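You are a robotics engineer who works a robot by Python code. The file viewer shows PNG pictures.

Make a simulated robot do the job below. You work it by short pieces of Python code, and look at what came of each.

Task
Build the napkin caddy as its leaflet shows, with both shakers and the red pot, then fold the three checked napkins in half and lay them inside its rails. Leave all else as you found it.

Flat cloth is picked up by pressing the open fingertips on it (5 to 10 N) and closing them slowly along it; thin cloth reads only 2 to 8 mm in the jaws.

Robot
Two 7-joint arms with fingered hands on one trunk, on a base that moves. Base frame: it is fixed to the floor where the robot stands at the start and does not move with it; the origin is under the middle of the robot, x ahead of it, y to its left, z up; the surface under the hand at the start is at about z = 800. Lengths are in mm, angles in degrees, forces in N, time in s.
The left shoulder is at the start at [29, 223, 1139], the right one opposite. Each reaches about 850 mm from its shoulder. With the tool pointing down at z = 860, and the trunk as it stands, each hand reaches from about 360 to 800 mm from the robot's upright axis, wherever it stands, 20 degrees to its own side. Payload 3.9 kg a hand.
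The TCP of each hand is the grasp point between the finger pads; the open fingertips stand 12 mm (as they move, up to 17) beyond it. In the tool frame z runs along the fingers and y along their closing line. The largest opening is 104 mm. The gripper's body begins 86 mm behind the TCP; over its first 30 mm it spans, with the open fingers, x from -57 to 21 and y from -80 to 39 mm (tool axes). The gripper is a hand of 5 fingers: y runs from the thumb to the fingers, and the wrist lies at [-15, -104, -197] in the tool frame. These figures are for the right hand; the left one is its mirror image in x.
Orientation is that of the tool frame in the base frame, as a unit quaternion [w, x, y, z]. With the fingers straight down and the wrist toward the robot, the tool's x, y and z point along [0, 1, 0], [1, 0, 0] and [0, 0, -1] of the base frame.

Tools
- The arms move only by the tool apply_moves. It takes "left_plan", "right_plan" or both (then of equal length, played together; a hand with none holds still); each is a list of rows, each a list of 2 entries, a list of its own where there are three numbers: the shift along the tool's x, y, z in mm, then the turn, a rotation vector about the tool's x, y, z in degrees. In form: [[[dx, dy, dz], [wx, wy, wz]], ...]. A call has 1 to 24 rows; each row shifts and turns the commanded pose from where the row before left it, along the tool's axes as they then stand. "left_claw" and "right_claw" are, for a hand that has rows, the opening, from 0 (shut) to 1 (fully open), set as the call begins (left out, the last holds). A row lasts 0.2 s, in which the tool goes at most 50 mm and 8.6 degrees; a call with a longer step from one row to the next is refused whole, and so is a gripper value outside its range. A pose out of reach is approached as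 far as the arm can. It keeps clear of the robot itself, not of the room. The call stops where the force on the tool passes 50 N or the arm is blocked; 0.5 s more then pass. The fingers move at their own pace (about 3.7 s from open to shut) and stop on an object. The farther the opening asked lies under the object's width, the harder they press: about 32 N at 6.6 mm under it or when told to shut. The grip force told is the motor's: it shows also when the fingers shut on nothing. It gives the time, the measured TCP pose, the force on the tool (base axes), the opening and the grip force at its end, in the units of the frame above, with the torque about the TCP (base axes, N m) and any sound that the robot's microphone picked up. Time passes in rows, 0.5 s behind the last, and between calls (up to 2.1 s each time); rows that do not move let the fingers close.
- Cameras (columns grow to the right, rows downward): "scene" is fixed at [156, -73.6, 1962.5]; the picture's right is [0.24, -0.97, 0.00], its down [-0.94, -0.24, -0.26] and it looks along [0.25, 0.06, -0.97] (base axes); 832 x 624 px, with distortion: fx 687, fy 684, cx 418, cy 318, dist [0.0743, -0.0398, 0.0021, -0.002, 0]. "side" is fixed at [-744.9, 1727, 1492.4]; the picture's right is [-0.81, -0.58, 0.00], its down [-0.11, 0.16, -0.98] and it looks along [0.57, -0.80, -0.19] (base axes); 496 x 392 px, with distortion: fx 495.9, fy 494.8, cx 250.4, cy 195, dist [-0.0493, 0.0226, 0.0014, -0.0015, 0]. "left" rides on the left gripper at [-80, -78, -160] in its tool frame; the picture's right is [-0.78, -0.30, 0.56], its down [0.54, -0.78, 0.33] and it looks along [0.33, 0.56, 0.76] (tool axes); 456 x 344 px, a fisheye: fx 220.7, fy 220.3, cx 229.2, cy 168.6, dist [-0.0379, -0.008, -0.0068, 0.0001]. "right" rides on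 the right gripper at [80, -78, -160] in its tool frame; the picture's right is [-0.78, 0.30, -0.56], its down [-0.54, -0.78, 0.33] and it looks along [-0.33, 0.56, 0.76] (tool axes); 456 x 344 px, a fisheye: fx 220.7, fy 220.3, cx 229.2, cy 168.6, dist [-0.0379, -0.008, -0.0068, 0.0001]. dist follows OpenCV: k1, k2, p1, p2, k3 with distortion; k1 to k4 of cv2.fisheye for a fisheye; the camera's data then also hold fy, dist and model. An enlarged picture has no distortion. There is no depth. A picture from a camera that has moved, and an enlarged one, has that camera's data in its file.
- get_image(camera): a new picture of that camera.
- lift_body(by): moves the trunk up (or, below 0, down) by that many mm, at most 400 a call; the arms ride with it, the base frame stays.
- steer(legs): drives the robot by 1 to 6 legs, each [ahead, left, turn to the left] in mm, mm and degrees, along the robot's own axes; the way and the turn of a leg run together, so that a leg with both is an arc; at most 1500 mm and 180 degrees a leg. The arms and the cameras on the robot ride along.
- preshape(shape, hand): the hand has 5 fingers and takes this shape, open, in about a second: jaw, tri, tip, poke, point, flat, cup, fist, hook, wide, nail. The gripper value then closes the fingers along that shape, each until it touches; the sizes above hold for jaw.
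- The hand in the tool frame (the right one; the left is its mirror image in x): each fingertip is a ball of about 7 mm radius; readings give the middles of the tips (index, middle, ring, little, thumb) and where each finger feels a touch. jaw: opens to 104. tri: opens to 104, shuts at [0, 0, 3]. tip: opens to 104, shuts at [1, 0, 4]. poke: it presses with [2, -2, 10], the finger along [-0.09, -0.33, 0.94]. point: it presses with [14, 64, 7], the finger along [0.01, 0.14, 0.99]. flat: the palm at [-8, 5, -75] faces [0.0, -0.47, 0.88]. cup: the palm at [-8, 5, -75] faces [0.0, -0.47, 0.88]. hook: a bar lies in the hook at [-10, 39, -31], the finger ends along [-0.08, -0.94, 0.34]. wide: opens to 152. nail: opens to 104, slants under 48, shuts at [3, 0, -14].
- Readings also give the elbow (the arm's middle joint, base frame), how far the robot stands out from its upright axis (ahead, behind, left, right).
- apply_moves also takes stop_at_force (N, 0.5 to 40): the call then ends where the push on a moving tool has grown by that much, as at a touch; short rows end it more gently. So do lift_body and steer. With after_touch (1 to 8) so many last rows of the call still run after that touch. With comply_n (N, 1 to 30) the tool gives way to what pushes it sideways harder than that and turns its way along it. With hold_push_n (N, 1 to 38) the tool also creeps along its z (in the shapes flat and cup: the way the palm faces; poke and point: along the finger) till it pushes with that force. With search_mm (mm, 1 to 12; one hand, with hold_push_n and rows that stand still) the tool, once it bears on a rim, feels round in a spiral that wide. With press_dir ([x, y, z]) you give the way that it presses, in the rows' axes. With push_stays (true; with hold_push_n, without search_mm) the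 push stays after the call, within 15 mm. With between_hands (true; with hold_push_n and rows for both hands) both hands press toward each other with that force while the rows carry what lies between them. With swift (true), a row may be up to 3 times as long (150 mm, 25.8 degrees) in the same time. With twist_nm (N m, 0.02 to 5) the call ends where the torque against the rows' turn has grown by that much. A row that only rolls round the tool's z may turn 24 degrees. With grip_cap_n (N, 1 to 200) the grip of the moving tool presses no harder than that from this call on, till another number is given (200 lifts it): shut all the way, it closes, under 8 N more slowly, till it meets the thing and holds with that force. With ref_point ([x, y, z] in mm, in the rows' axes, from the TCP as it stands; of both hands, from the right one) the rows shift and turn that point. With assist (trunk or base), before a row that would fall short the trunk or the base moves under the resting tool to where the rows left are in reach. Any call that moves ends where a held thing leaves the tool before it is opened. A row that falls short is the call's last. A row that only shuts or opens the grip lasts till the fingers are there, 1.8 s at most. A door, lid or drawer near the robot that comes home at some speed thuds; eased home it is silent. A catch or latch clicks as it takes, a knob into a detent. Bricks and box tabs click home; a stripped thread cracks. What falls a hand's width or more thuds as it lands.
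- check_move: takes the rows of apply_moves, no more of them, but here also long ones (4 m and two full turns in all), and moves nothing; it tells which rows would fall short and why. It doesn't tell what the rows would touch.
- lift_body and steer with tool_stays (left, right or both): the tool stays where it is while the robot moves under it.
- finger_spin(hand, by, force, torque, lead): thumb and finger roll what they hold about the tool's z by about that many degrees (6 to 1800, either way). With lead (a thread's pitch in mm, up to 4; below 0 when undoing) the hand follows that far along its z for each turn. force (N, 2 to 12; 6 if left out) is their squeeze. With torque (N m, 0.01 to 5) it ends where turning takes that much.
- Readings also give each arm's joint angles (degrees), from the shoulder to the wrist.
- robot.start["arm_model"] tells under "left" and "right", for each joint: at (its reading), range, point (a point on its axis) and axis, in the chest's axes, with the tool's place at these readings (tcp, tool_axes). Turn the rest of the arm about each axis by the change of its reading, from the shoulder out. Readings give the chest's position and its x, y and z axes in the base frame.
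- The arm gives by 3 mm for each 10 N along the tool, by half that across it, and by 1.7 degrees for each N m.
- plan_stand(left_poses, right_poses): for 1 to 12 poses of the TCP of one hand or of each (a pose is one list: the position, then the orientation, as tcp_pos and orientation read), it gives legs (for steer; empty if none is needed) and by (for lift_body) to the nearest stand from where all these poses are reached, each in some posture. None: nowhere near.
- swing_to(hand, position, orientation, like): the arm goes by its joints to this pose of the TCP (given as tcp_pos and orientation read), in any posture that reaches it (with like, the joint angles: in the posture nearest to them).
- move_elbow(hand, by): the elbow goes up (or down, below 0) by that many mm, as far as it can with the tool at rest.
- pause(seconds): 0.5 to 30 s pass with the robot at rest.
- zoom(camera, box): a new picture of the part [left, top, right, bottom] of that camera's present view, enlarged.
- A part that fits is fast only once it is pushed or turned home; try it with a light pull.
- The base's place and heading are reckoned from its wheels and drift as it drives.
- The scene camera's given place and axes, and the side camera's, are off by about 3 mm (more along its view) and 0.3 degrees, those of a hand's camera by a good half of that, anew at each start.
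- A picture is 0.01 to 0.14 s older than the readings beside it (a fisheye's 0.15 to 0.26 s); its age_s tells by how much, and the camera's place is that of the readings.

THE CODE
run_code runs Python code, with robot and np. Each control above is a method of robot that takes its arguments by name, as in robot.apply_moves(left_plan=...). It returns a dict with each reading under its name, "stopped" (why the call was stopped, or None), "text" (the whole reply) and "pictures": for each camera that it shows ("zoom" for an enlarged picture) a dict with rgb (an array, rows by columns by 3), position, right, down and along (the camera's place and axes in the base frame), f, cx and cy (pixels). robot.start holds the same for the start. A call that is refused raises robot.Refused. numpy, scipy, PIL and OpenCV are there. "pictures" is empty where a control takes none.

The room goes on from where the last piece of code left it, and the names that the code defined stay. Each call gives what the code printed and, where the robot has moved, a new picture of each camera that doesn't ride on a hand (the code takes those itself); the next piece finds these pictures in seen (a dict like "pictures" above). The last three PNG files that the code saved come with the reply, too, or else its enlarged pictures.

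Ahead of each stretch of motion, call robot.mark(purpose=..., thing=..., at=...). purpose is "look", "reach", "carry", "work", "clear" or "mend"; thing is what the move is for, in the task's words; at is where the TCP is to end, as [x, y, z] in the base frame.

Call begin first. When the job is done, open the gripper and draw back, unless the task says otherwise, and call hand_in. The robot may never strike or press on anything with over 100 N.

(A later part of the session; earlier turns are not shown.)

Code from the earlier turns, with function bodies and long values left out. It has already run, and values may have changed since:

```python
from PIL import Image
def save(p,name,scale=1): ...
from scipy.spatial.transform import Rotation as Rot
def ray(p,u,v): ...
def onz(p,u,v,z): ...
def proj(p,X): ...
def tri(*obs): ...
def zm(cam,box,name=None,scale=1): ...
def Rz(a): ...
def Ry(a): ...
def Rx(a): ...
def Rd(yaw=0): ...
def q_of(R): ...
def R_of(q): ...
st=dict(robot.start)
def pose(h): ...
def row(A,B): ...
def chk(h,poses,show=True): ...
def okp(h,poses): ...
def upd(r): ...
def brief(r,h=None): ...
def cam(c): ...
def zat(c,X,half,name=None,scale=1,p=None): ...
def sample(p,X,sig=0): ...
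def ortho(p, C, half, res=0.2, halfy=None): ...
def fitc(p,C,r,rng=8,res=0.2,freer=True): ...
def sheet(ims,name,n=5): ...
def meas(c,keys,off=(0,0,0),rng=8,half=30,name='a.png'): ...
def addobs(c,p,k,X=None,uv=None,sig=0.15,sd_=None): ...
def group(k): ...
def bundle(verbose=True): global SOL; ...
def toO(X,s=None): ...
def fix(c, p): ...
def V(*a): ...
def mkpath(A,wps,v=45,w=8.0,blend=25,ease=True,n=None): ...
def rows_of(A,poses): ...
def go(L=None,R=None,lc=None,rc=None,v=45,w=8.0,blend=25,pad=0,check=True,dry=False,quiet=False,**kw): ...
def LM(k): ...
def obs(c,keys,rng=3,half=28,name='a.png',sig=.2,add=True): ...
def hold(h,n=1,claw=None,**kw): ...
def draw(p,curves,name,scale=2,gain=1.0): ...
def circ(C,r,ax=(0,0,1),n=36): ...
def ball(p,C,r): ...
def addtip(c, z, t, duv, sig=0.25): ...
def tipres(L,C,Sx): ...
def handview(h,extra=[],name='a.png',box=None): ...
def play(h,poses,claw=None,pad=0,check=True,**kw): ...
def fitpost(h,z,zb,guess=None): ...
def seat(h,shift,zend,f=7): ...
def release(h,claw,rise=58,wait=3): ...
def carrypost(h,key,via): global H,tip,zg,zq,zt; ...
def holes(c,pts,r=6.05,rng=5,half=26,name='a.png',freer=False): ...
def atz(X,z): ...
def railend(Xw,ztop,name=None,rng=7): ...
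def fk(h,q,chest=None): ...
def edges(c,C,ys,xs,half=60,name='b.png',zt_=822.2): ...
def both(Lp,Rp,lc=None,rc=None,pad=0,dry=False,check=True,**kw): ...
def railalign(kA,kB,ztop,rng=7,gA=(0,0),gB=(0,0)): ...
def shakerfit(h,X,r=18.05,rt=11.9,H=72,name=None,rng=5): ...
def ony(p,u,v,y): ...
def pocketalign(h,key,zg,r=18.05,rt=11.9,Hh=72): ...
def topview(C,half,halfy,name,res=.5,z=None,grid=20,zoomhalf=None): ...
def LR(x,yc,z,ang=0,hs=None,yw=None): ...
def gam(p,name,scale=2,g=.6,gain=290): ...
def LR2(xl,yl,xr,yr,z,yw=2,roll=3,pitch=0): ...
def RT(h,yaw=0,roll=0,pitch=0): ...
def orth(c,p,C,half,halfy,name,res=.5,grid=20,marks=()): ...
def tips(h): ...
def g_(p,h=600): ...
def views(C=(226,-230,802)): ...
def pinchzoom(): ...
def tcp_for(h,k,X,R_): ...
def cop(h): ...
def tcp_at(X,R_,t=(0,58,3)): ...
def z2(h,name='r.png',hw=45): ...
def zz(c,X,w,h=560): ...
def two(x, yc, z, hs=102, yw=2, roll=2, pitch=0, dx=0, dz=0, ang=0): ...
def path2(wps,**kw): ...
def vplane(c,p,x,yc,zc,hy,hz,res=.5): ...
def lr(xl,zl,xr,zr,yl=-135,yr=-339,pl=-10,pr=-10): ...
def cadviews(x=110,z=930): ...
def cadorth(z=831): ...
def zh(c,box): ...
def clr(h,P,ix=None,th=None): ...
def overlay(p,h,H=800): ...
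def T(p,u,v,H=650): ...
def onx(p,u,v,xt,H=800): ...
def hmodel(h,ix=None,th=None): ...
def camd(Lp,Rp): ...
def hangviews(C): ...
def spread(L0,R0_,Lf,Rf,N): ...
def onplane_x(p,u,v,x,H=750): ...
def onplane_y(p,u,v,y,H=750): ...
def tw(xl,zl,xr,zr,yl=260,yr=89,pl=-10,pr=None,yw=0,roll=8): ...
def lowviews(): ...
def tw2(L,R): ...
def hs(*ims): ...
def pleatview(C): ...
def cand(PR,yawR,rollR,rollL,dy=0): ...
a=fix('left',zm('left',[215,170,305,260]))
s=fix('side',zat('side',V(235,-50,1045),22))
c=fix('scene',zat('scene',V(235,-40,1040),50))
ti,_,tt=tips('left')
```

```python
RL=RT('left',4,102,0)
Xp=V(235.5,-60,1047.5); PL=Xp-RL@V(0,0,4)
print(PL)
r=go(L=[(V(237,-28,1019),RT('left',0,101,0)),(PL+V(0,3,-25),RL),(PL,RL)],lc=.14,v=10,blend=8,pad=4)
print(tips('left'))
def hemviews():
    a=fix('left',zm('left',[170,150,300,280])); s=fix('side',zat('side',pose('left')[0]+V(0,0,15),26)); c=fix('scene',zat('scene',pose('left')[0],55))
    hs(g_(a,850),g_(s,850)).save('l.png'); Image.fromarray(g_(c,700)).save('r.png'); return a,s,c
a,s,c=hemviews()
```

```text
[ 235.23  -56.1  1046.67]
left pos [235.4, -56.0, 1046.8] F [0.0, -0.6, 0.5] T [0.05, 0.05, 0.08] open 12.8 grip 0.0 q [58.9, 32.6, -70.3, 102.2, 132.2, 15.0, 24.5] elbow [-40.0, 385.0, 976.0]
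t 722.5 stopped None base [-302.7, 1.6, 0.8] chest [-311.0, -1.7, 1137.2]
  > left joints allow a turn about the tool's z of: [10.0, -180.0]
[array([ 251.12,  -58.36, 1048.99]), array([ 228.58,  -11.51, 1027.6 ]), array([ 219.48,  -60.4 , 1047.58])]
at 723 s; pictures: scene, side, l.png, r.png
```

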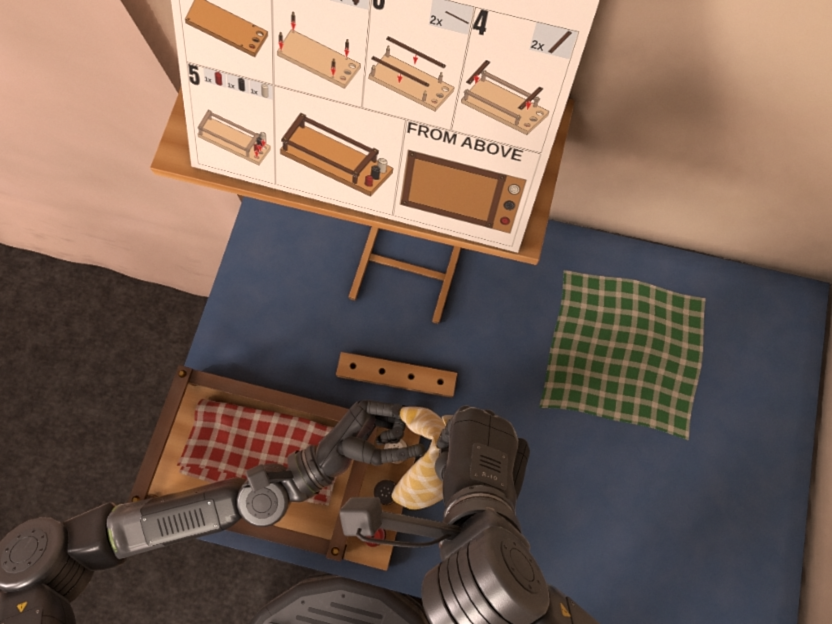

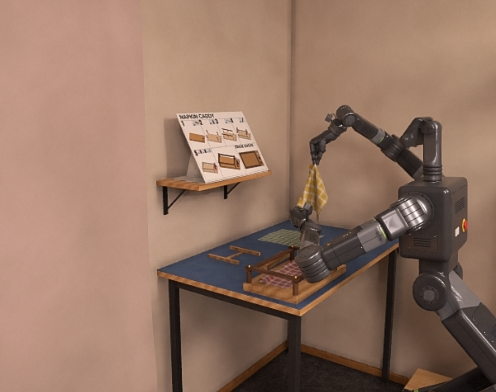

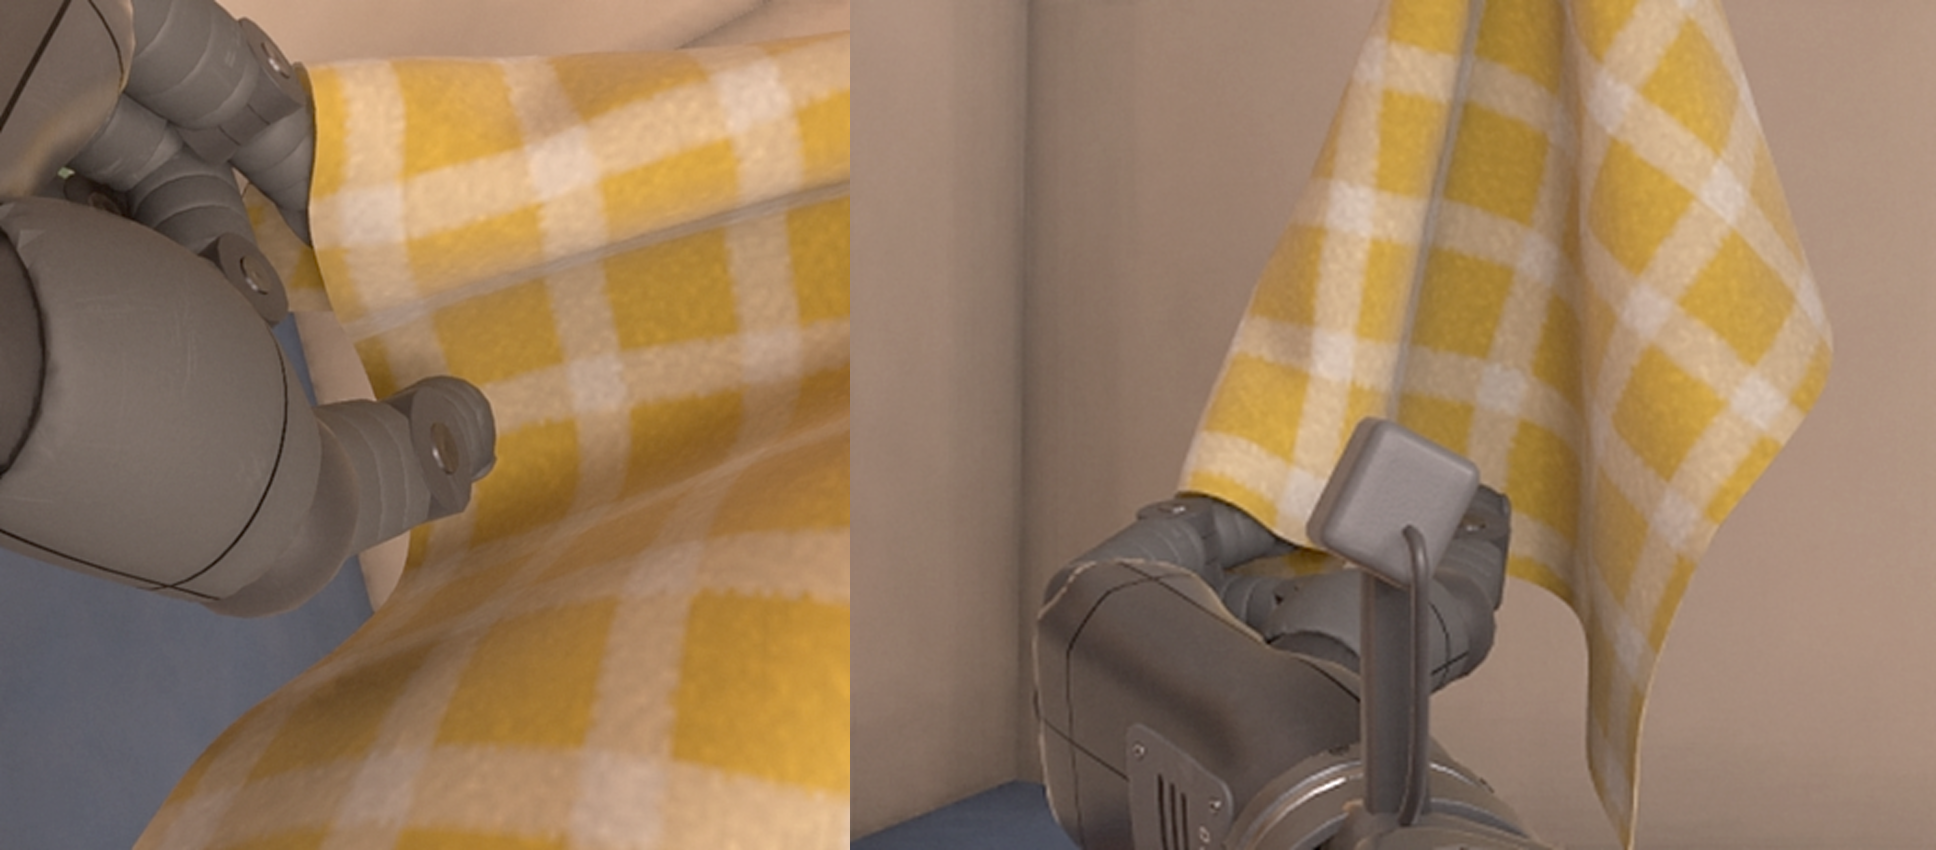

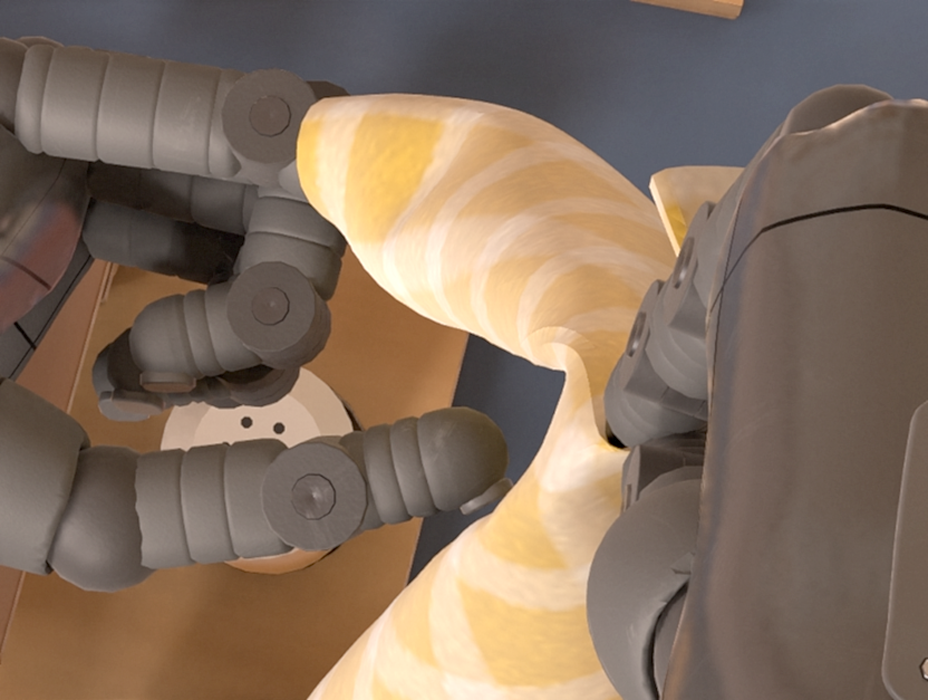

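```python
ti,_,tt=tips('left')
print('157t1',tri(T(a,372,217,850),T(s,447,497,850)))
print('157t2',tri(T(a,557,168,850),T(s,482,358,850)))
print('127t2',tri(T(a,572,268,850),T(s,550,372,850)))
print('97t2',tri(T(a,597,385,850),T(s,652,388,850)))
k=850/456
for u in(0,.25,.5,.6,.75,1): print(u,np.round(tt+(ti-tt)*u,1),np.round(proj(a,tt+(ti-tt)*u)[0]*k))
for uv in [(390,315),(345,328),(385,405)]:
    o,d=ray(*T(a,*uv,850))
    print(uv,[np.round(o+d*(x-o[0])/d[0],1) for x in(236,238,240)])
```

```text
157t1 (array([ 266.5,  -71. , 1045.3]), [0.5, 0.5])
157t2 (array([ 251.1,  -58.2, 1079.1]), [0.8, 0.8])
127t2 (array([ 244.7,  -76.8, 1073.4]), [1.5, 1.5])
97t2 (array([ 229.8,  -91.6, 1068.5]), [1.4, 1.4])
0 [ 219.5  -60.4 1047.6] [443. 428.]
0.25 [ 227.4  -59.9 1047.9] [429. 380.]
0.5 [ 235.3  -59.4 1048.3] [415. 334.]
0.6 [ 238.5  -59.2 1048.4] [409. 316.]
0.75 [ 243.2  -58.9 1048.6] [401. 290.]
1 [ 251.1  -58.4 1049. ] [388. 247.]
(390, 315) [array([ 236. ,  -52. , 1047.5]), array([ 238. ,  -55.5, 1046.5]), array([ 240. ,  -58.9, 1045.6])]
(345, 328) [array([ 236. ,  -49.5, 1040.8]), array([ 238. ,  -53. , 1039.7]), array([ 240. ,  -56.4, 1038.6])]
(385, 405) [array([ 236. ,  -78.7, 1034.4]), array([ 238. ,  -82.8, 1033.1]), array([ 240. ,  -86.8, 1031.9])]
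at 723 s; pictures: none, as the robot has not moved
```

```python
P2=PL+V(1,-10,-1)
r=go(L=[(PL+V(0,0,-13),RL),(P2+V(0,0,-13),RL),(P2,RL)],v=9,blend=4,pad=3)
a,s,c=hemviews()
ti,_,tt=tips('left')
for u in(0,.25,.5,.6,.75,1): print(u,np.round(tt+(ti-tt)*u,1),np.round(proj(a,tt+(ti-tt)*u)[0]*k))
```

```text
left pos [235.8, -66.4, 1046.0] F [-0.1, -0.4, 0.3] T [0.03, 0.04, 0.08] open 12.8 grip 0.1 q [59.6, 31.1, -71.4, 101.4, 132.7, 16.1, 23.9] elbow [-34.0, 378.0, 976.0]
t 724.6 stopped None base [-302.7, 1.6, 0.8] chest [-311.0, -1.7, 1137.2]
  > left joints allow a turn about the tool's z of: [10.0, -180.0]
0 [ 219.9  -70.8 1046.8] [444. 430.]
0.25 [ 227.8  -70.3 1047.1] [429. 382.]
0.5 [ 235.7  -69.8 1047.5] [415. 336.]
0.6 [ 238.9  -69.6 1047.6] [410. 318.]
0.75 [ 243.6  -69.3 1047.8] [402. 292.]
1 [ 251.5  -68.8 1048.2] [389. 249.]
at 725 s; pictures: scene, side, l.png, r.png
```

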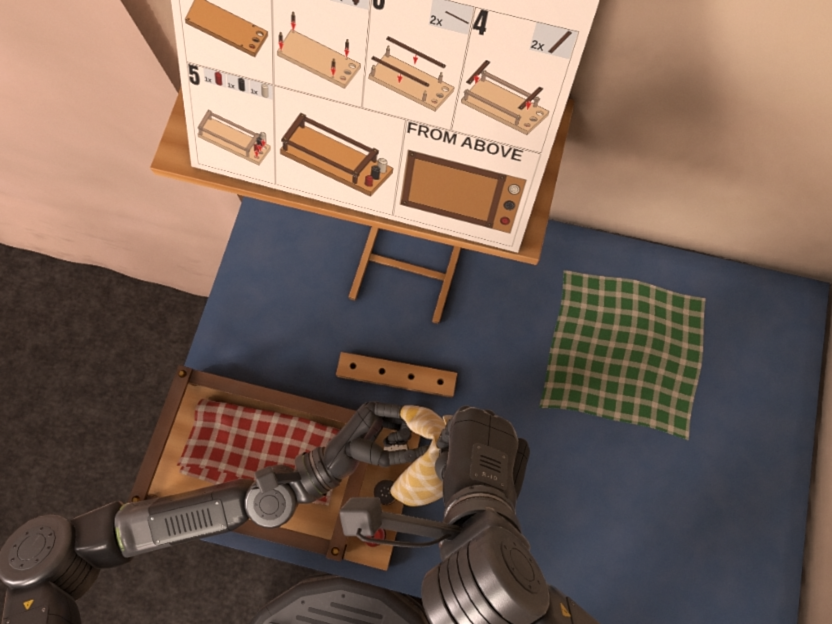

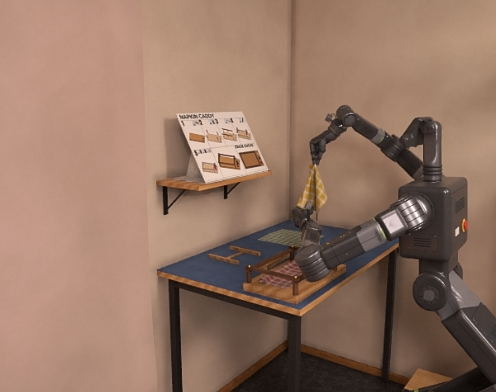

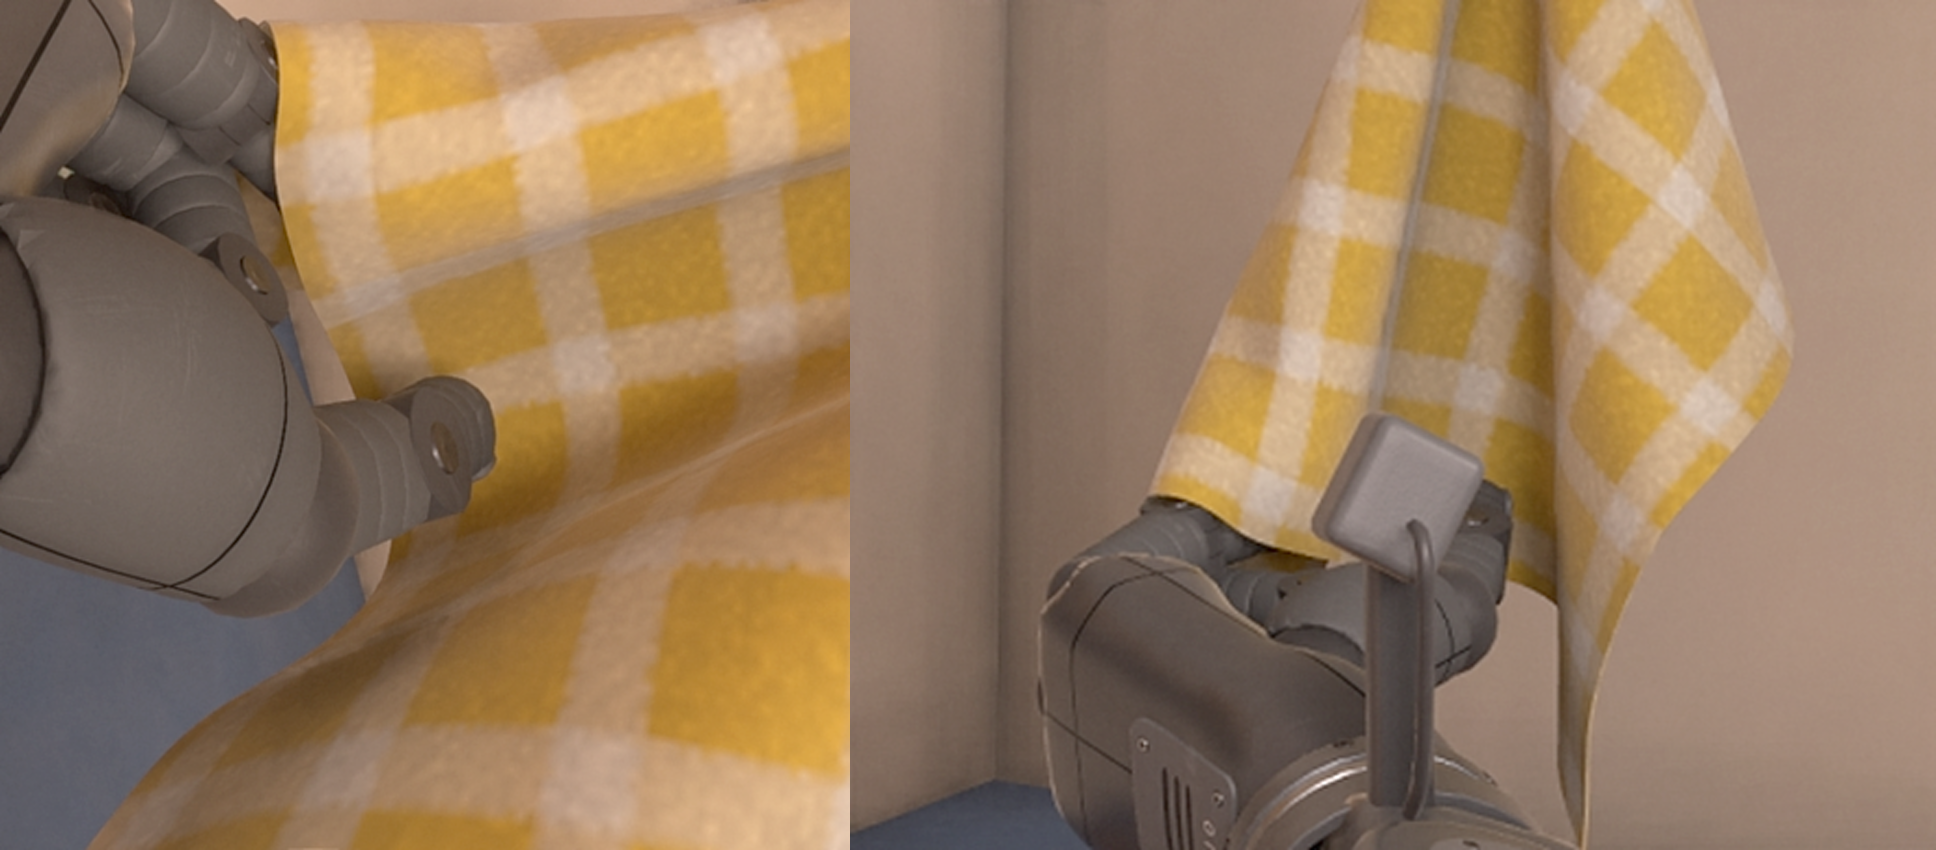

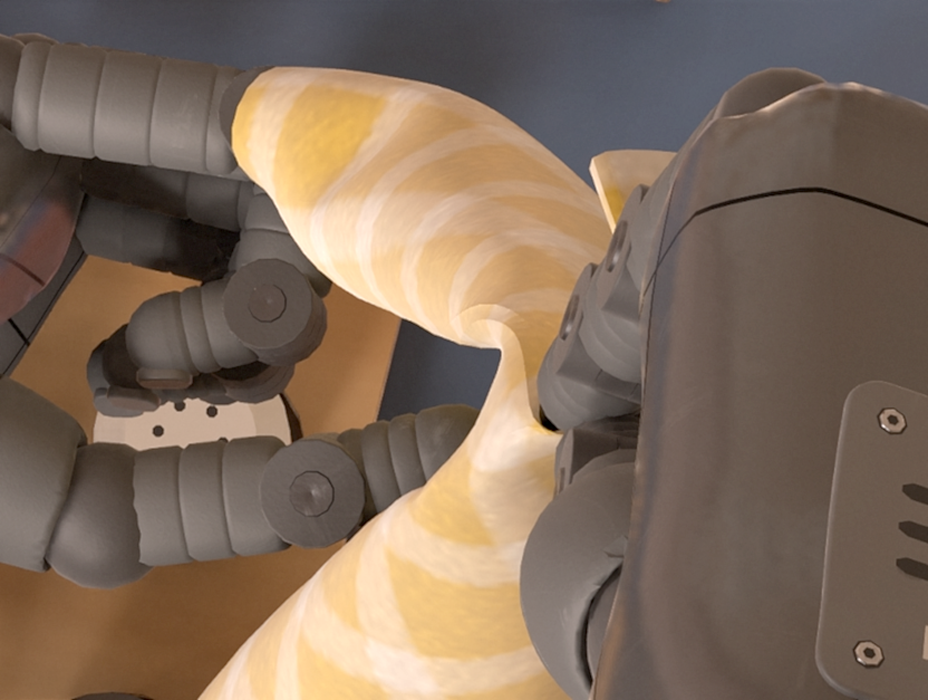

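```python
r=hold('left',5,claw=0,grip_cap_n=8)
a,s,c=hemviews()
print(tips('left'),tips('right'))
L0,R0_=pose('left'),pose('right')
print(np.linalg.norm((tips('left')[0]+tips('left')[2])/2-(tips('right')[0]+tips('right')[2])/2))
```

```text
left pos [235.9, -66.4, 1045.9] F [0.0, -0.4, 0.4] T [0.04, 0.03, 0.07] open 0.0 grip 8.0 q [59.6, 31.1, -71.3, 101.4, 132.7, 16.0, 23.9] elbow [-35.0, 378.0, 976.0]
t 727.7 stopped None base [-302.7, 1.6, 0.8] chest [-310.9, -1.7, 1137.2]
  > left joints allow a turn about the tool's z of: [10.0, -180.0]
[[-5.7, 1.5, 4.1], [8.8, -3.1, -57.9], [25.7, -6.3, -65.2], [37.1, -6.1, -70.0], [-0.8, -10.0, 4.8]]
[array([ 237.6 ,  -69.1 , 1052.33]), array([ 228.74,  -12.  , 1025.2 ]), array([ 226.26,  -71.66, 1047.68])] [array([ 220.39,  -85.21, 1230.88]), array([ 211.14, -110.72, 1290.55]), array([ 210.41,  -90.71, 1230.28])]
182.17562625511917
at 728 s; pictures: scene, side, l.png, r.png
```

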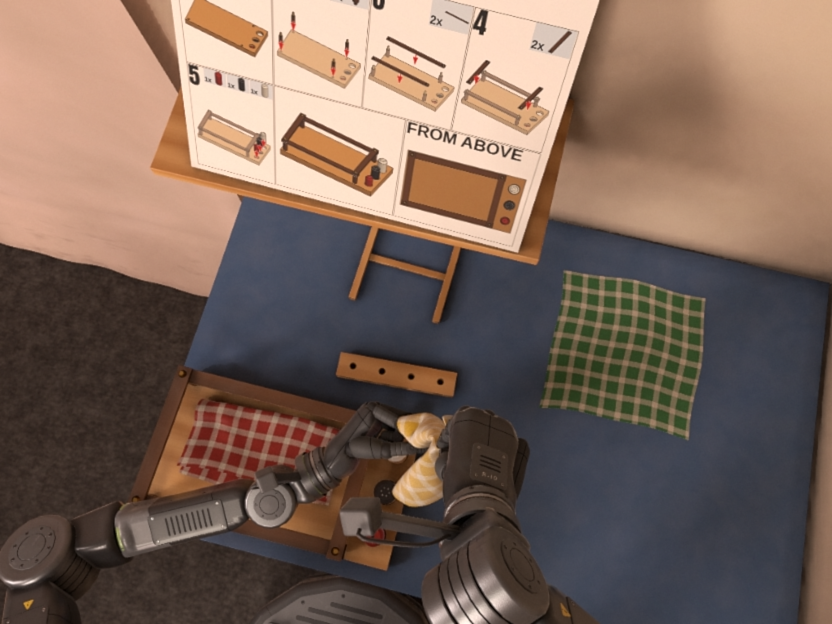

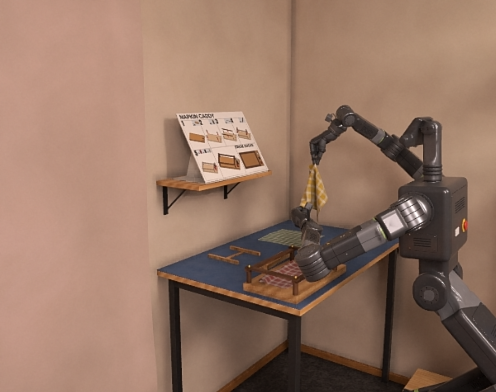

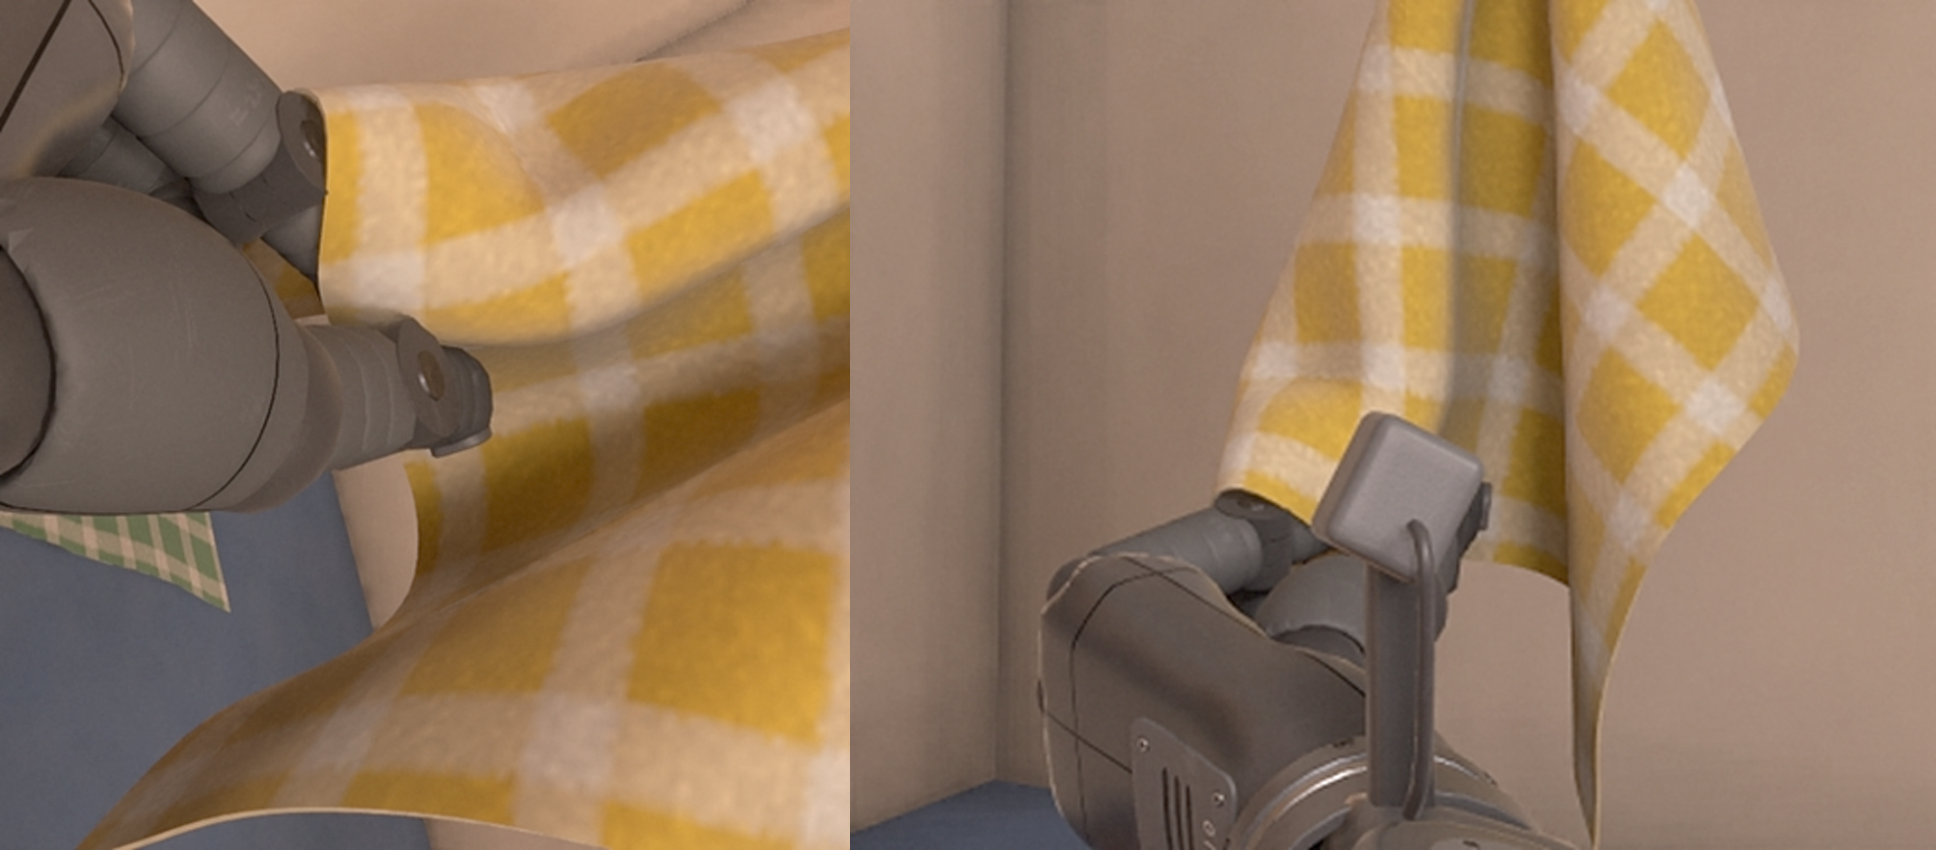

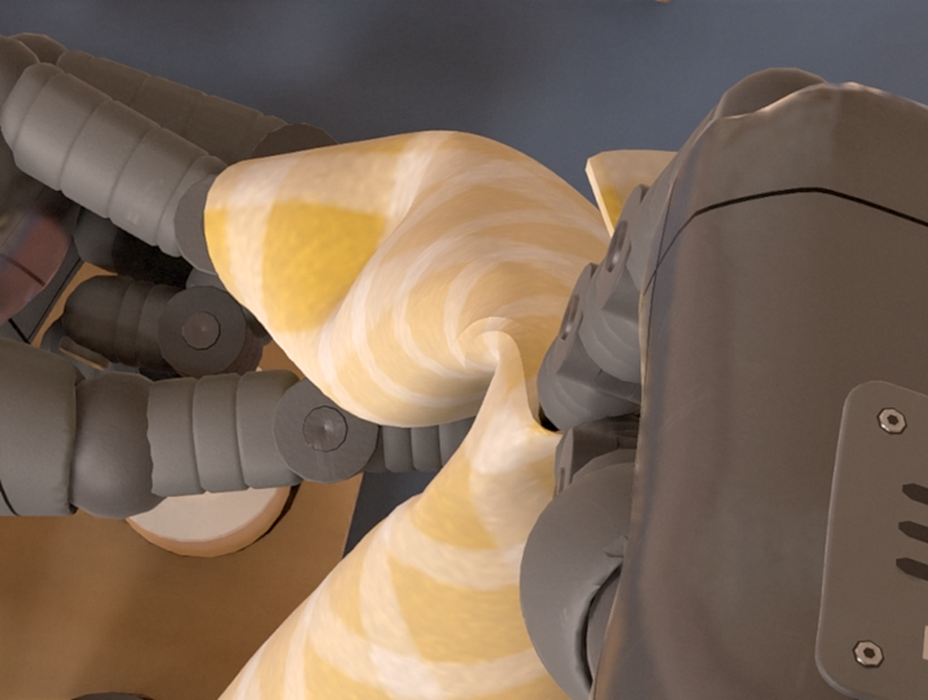

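```python
def pin(h,P=None):
    ft=np.array(st[h+'_fingertips']); m=(ft[0]+ft[4])/2; P=P or pose(h); return P[0]+P[1]@m
def atpin(h,X,R_):
    ft=np.array(st[h+'_fingertips']); m=(ft[0]+ft[4])/2; return (np.array(X,float)-R_@m,R_)
def tp(L,R): return atpin('left',L[:3],RT('left',*L[3:])),atpin('right',R[:3],RT('right',*R[3:]))
Lf,Rf=tp((200,280,1045,-5,38,0),(200,99,1045,0,6,0))
A,B=spread((pin('left'),L0[1]),(pin('right'),R0_[1]),(pin('left',Lf),Lf[1]),(pin('right',Rf),Rf[1]),20)
A=[atpin('left',*P) for P in A];B=[atpin('right',*P) for P in B]
for P,Q in list(zip(A,B))[::3]: print(np.round(P[0]),np.round(Q[0]),round(np.linalg.norm(pin('left',P)-pin('right',Q))),camd(P,Q),clr('left',P)[0][0])
robot.mark(purpose='work',thing='yellow checked napkin (fold in half)',at=np.round(Lf[0]).tolist())
r=both(A,B,pad=4)
pl,pr,zs,z3=cadviews(z=1010)
```

```text
[ 235.  -56. 1044.] [ 214.  -86. 1231.] 182 343.0 ('p2', (np.float64(74.6), 59))
[ 231.    7. 1036.] [ 211.  -64. 1210.] 180 321.0 ('p2', (np.float64(87.9), 55))
[ 227.   68. 1032.] [ 208.  -40. 1185.] 179 294.0 ('far', (np.float64(104.5), 55))
[ 222.  127. 1031.] [ 206.  -13. 1156.] 179 265.0 ('far', (np.float64(114.0), 55))
[ 216.  181. 1034.] [ 204.   18. 1124.] 179 234.0 ('far', (np.float64(127.3), 55))
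[ 211.  232. 1039.] [ 202.   52. 1090.] 180 203.0 ('p4', (np.float64(132.6), 55))
[ 206.  278. 1045.] [ 200.   91. 1055.] 181 172.0 ('p4', (np.float64(147.3), 55))
left pos [206.6, 284.7, 1047.5] F [0.4, -0.6, 0.4] T [0.09, 0.06, 0.01] open 0.0 grip 7.6 q [111.0, 73.0, -100.6, 98.2, 116.9, -47.8, 24.6] elbow [-168.9, 531.0, 1168.0]
right pos [200.2, 97.3, 1048.2] F [-0.3, 0.3, -0.2] T [0.03, -0.02, -0.01] open 0.0 grip 7.9 q [111.3, 6.5, -91.4, 89.7, 70.6, -82.2, 88.1] elbow [42.0, -238.0, 1235.0]
t 733.5 stopped None base [-302.7, 1.6, 0.8] chest [-311.9, 0.7, 1139.5]
  > left joints allow a turn about the tool's z of: [110.0, -150.0]
  > right joints allow a turn about the tool's z of: [80.0, -140.0]
[[-2.4, 2.9, 4.2], [9.1, -2.6, -57.9], [24.9, -4.3, -65.1], [37.1, -6.1, -70.0], [4.3, -8.6, 4.8]] [[4.3, 5.0, 4.4], [-8.9, -2.3, -59.4], [-26.6, -5.2, -66.1], [-36.9, -4.8, -70.8], [-2.0, -4.5, 3.7]]
at 734 s; pictures: scene, side, l.png, r.png
```

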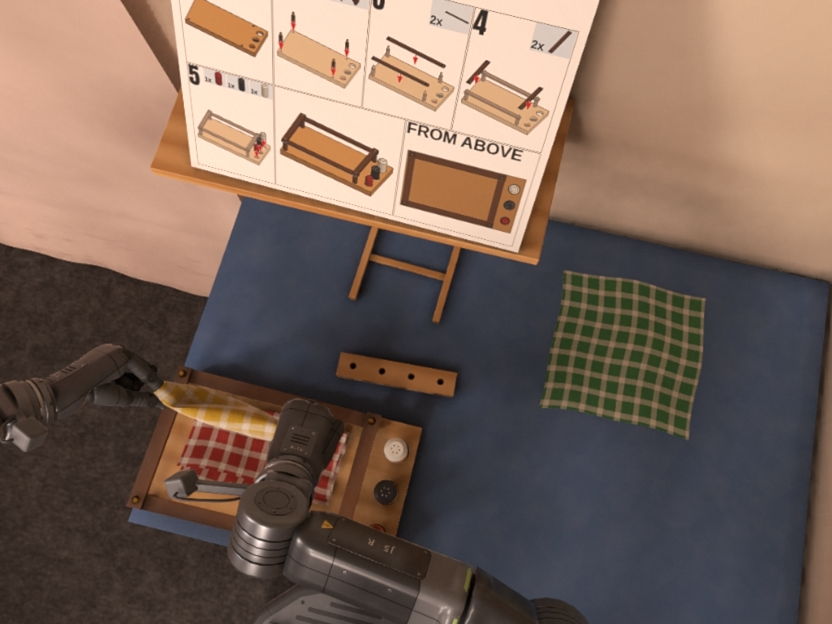

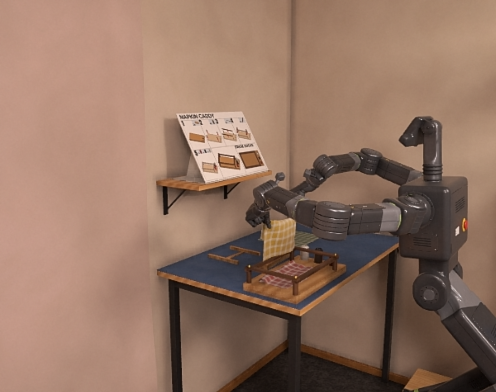

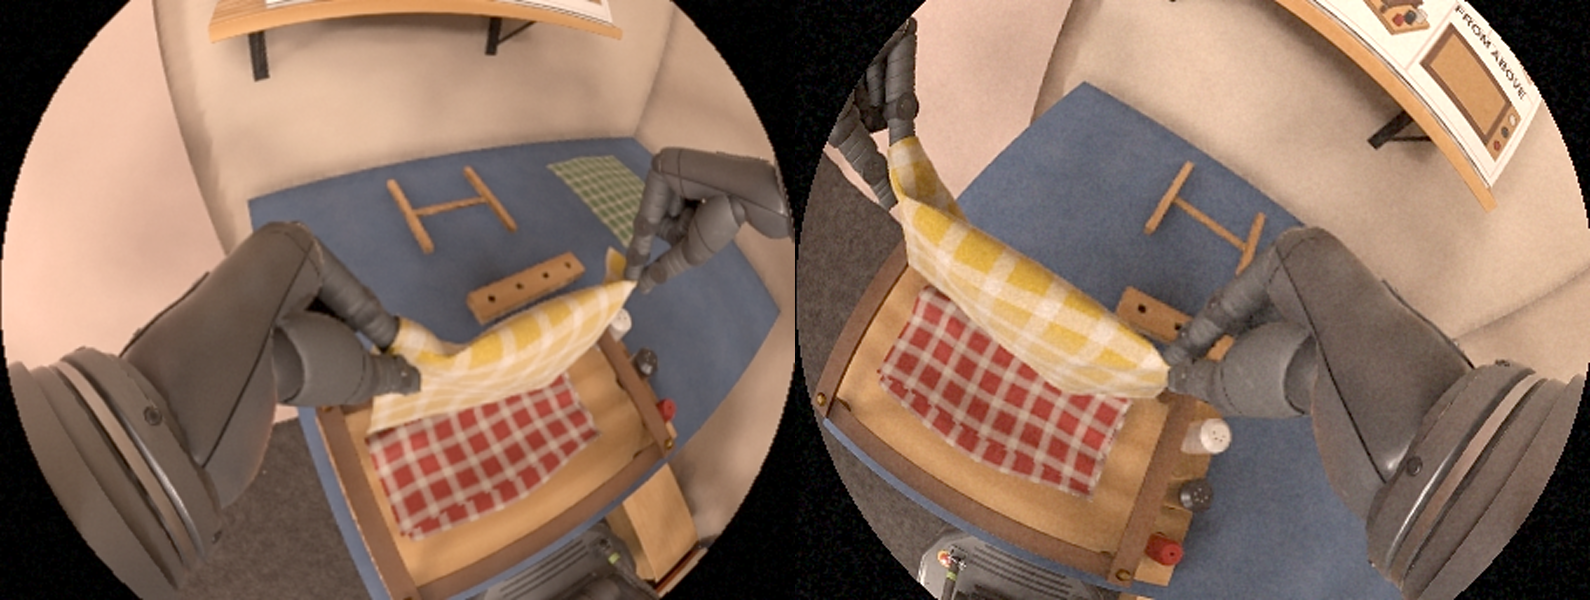

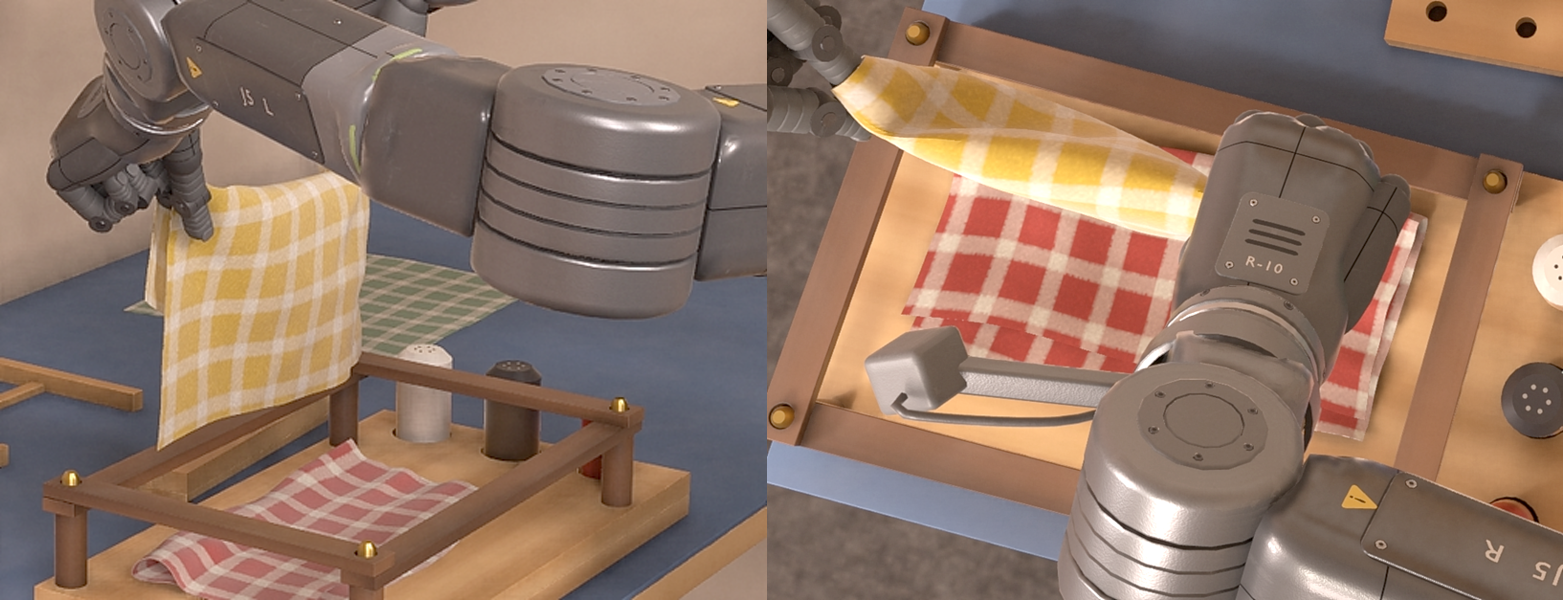

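```python
def Ry(a): return Rot.from_euler('y',a,degrees=True).as_matrix()
def RS(roll,spin,yaw=0): return Rz(yaw)@Ry(spin)@RT('left',0,roll,0)
for X,ro,sp,yw in [((200,280,1010),88,55,-8),((200,280,955),88,55,-8),((165,280,935),75,45,-8),((135,280,915),55,30,-5),((110,280,890),35,12,-5),((110,280,882),28,10,-5)]:
    P=atpin('left',X,RS(ro,sp,yw))
    t=robot.check_move(left_plan=rows_of(pose('left'),[P]))['text']
    print(X,ro,sp,clr('left',P),t[:60].replace('\n',' '))
s=fix('side',zat('side',V(200,210,990),34)); a=fix('left',zm('left',[195,125,375,265])); b=fix('right',zm('right',[35,60,225,240])); c=fix('scene',zat('scene',V(200,200,1000),95))
hs(g_(s,750),g_(c,750)).save('l.png'); hs(g_(a,750),g_(b,750)).save('r.png')
```

```text
(200, 280, 1010) 88 55 ([('ls', (np.float64(68.4), 57)), ('p4', (np.float64(74.3), 34)), ('far', (np.float64(86.0), 47))], 'low', array([955.7, 957.5, 959.3, 961.1])) every row is in reach left fingertips at the last pose, as n
(200, 280, 955) 88 55 ([('ls', (np.float64(13.8), 57)), ('p4', (np.float64(26.8), 10)), ('far', (np.float64(35.6), 34))], 'low', array([900.7, 902.5, 904.3, 906.1])) every row is in reach left fingertips at the last pose, as n
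(165, 280, 935) 75 45 ([('ls', (np.float64(0.6), 55)), ('p4', (np.float64(34.3), 11)), ('far', (np.float64(41.9), 35))], 'low', array([891.6, 891.6, 892.4, 895.5])) every row is in reach left fingertips at the last pose, as n
(135, 280, 915) 55 30 ([('ls', (np.float64(-0.7), 55)), ('p4', (np.float64(56.4), 35)), ('far', (np.float64(61.6), 35))], 'low', array([890.1, 890.1, 892.8, 898.1])) every row is in reach left fingertips at the last pose, as n
(110, 280, 890) 35 12 ([('ls', (np.float64(0.8), 43)), ('near', (np.float64(27.4), 13)), ('p3', (np.float64(33.5), 17))], 'low', array([882.6, 884.8, 886.9, 891. ])) every row is in reach left fingertips at the last pose, as n
(110, 280, 882) 28 10 ([('ls', (np.float64(-0.7), 43)), ('near', (np.float64(23.8), 14)), ('p3', (np.float64(31.5), 17))], 'low', array([874.8, 877.2, 879.9, 883.1])) every row is in reach left fingertips at the last pose, as n
at 734 s; pictures: scene, side, l.png, r.png
```

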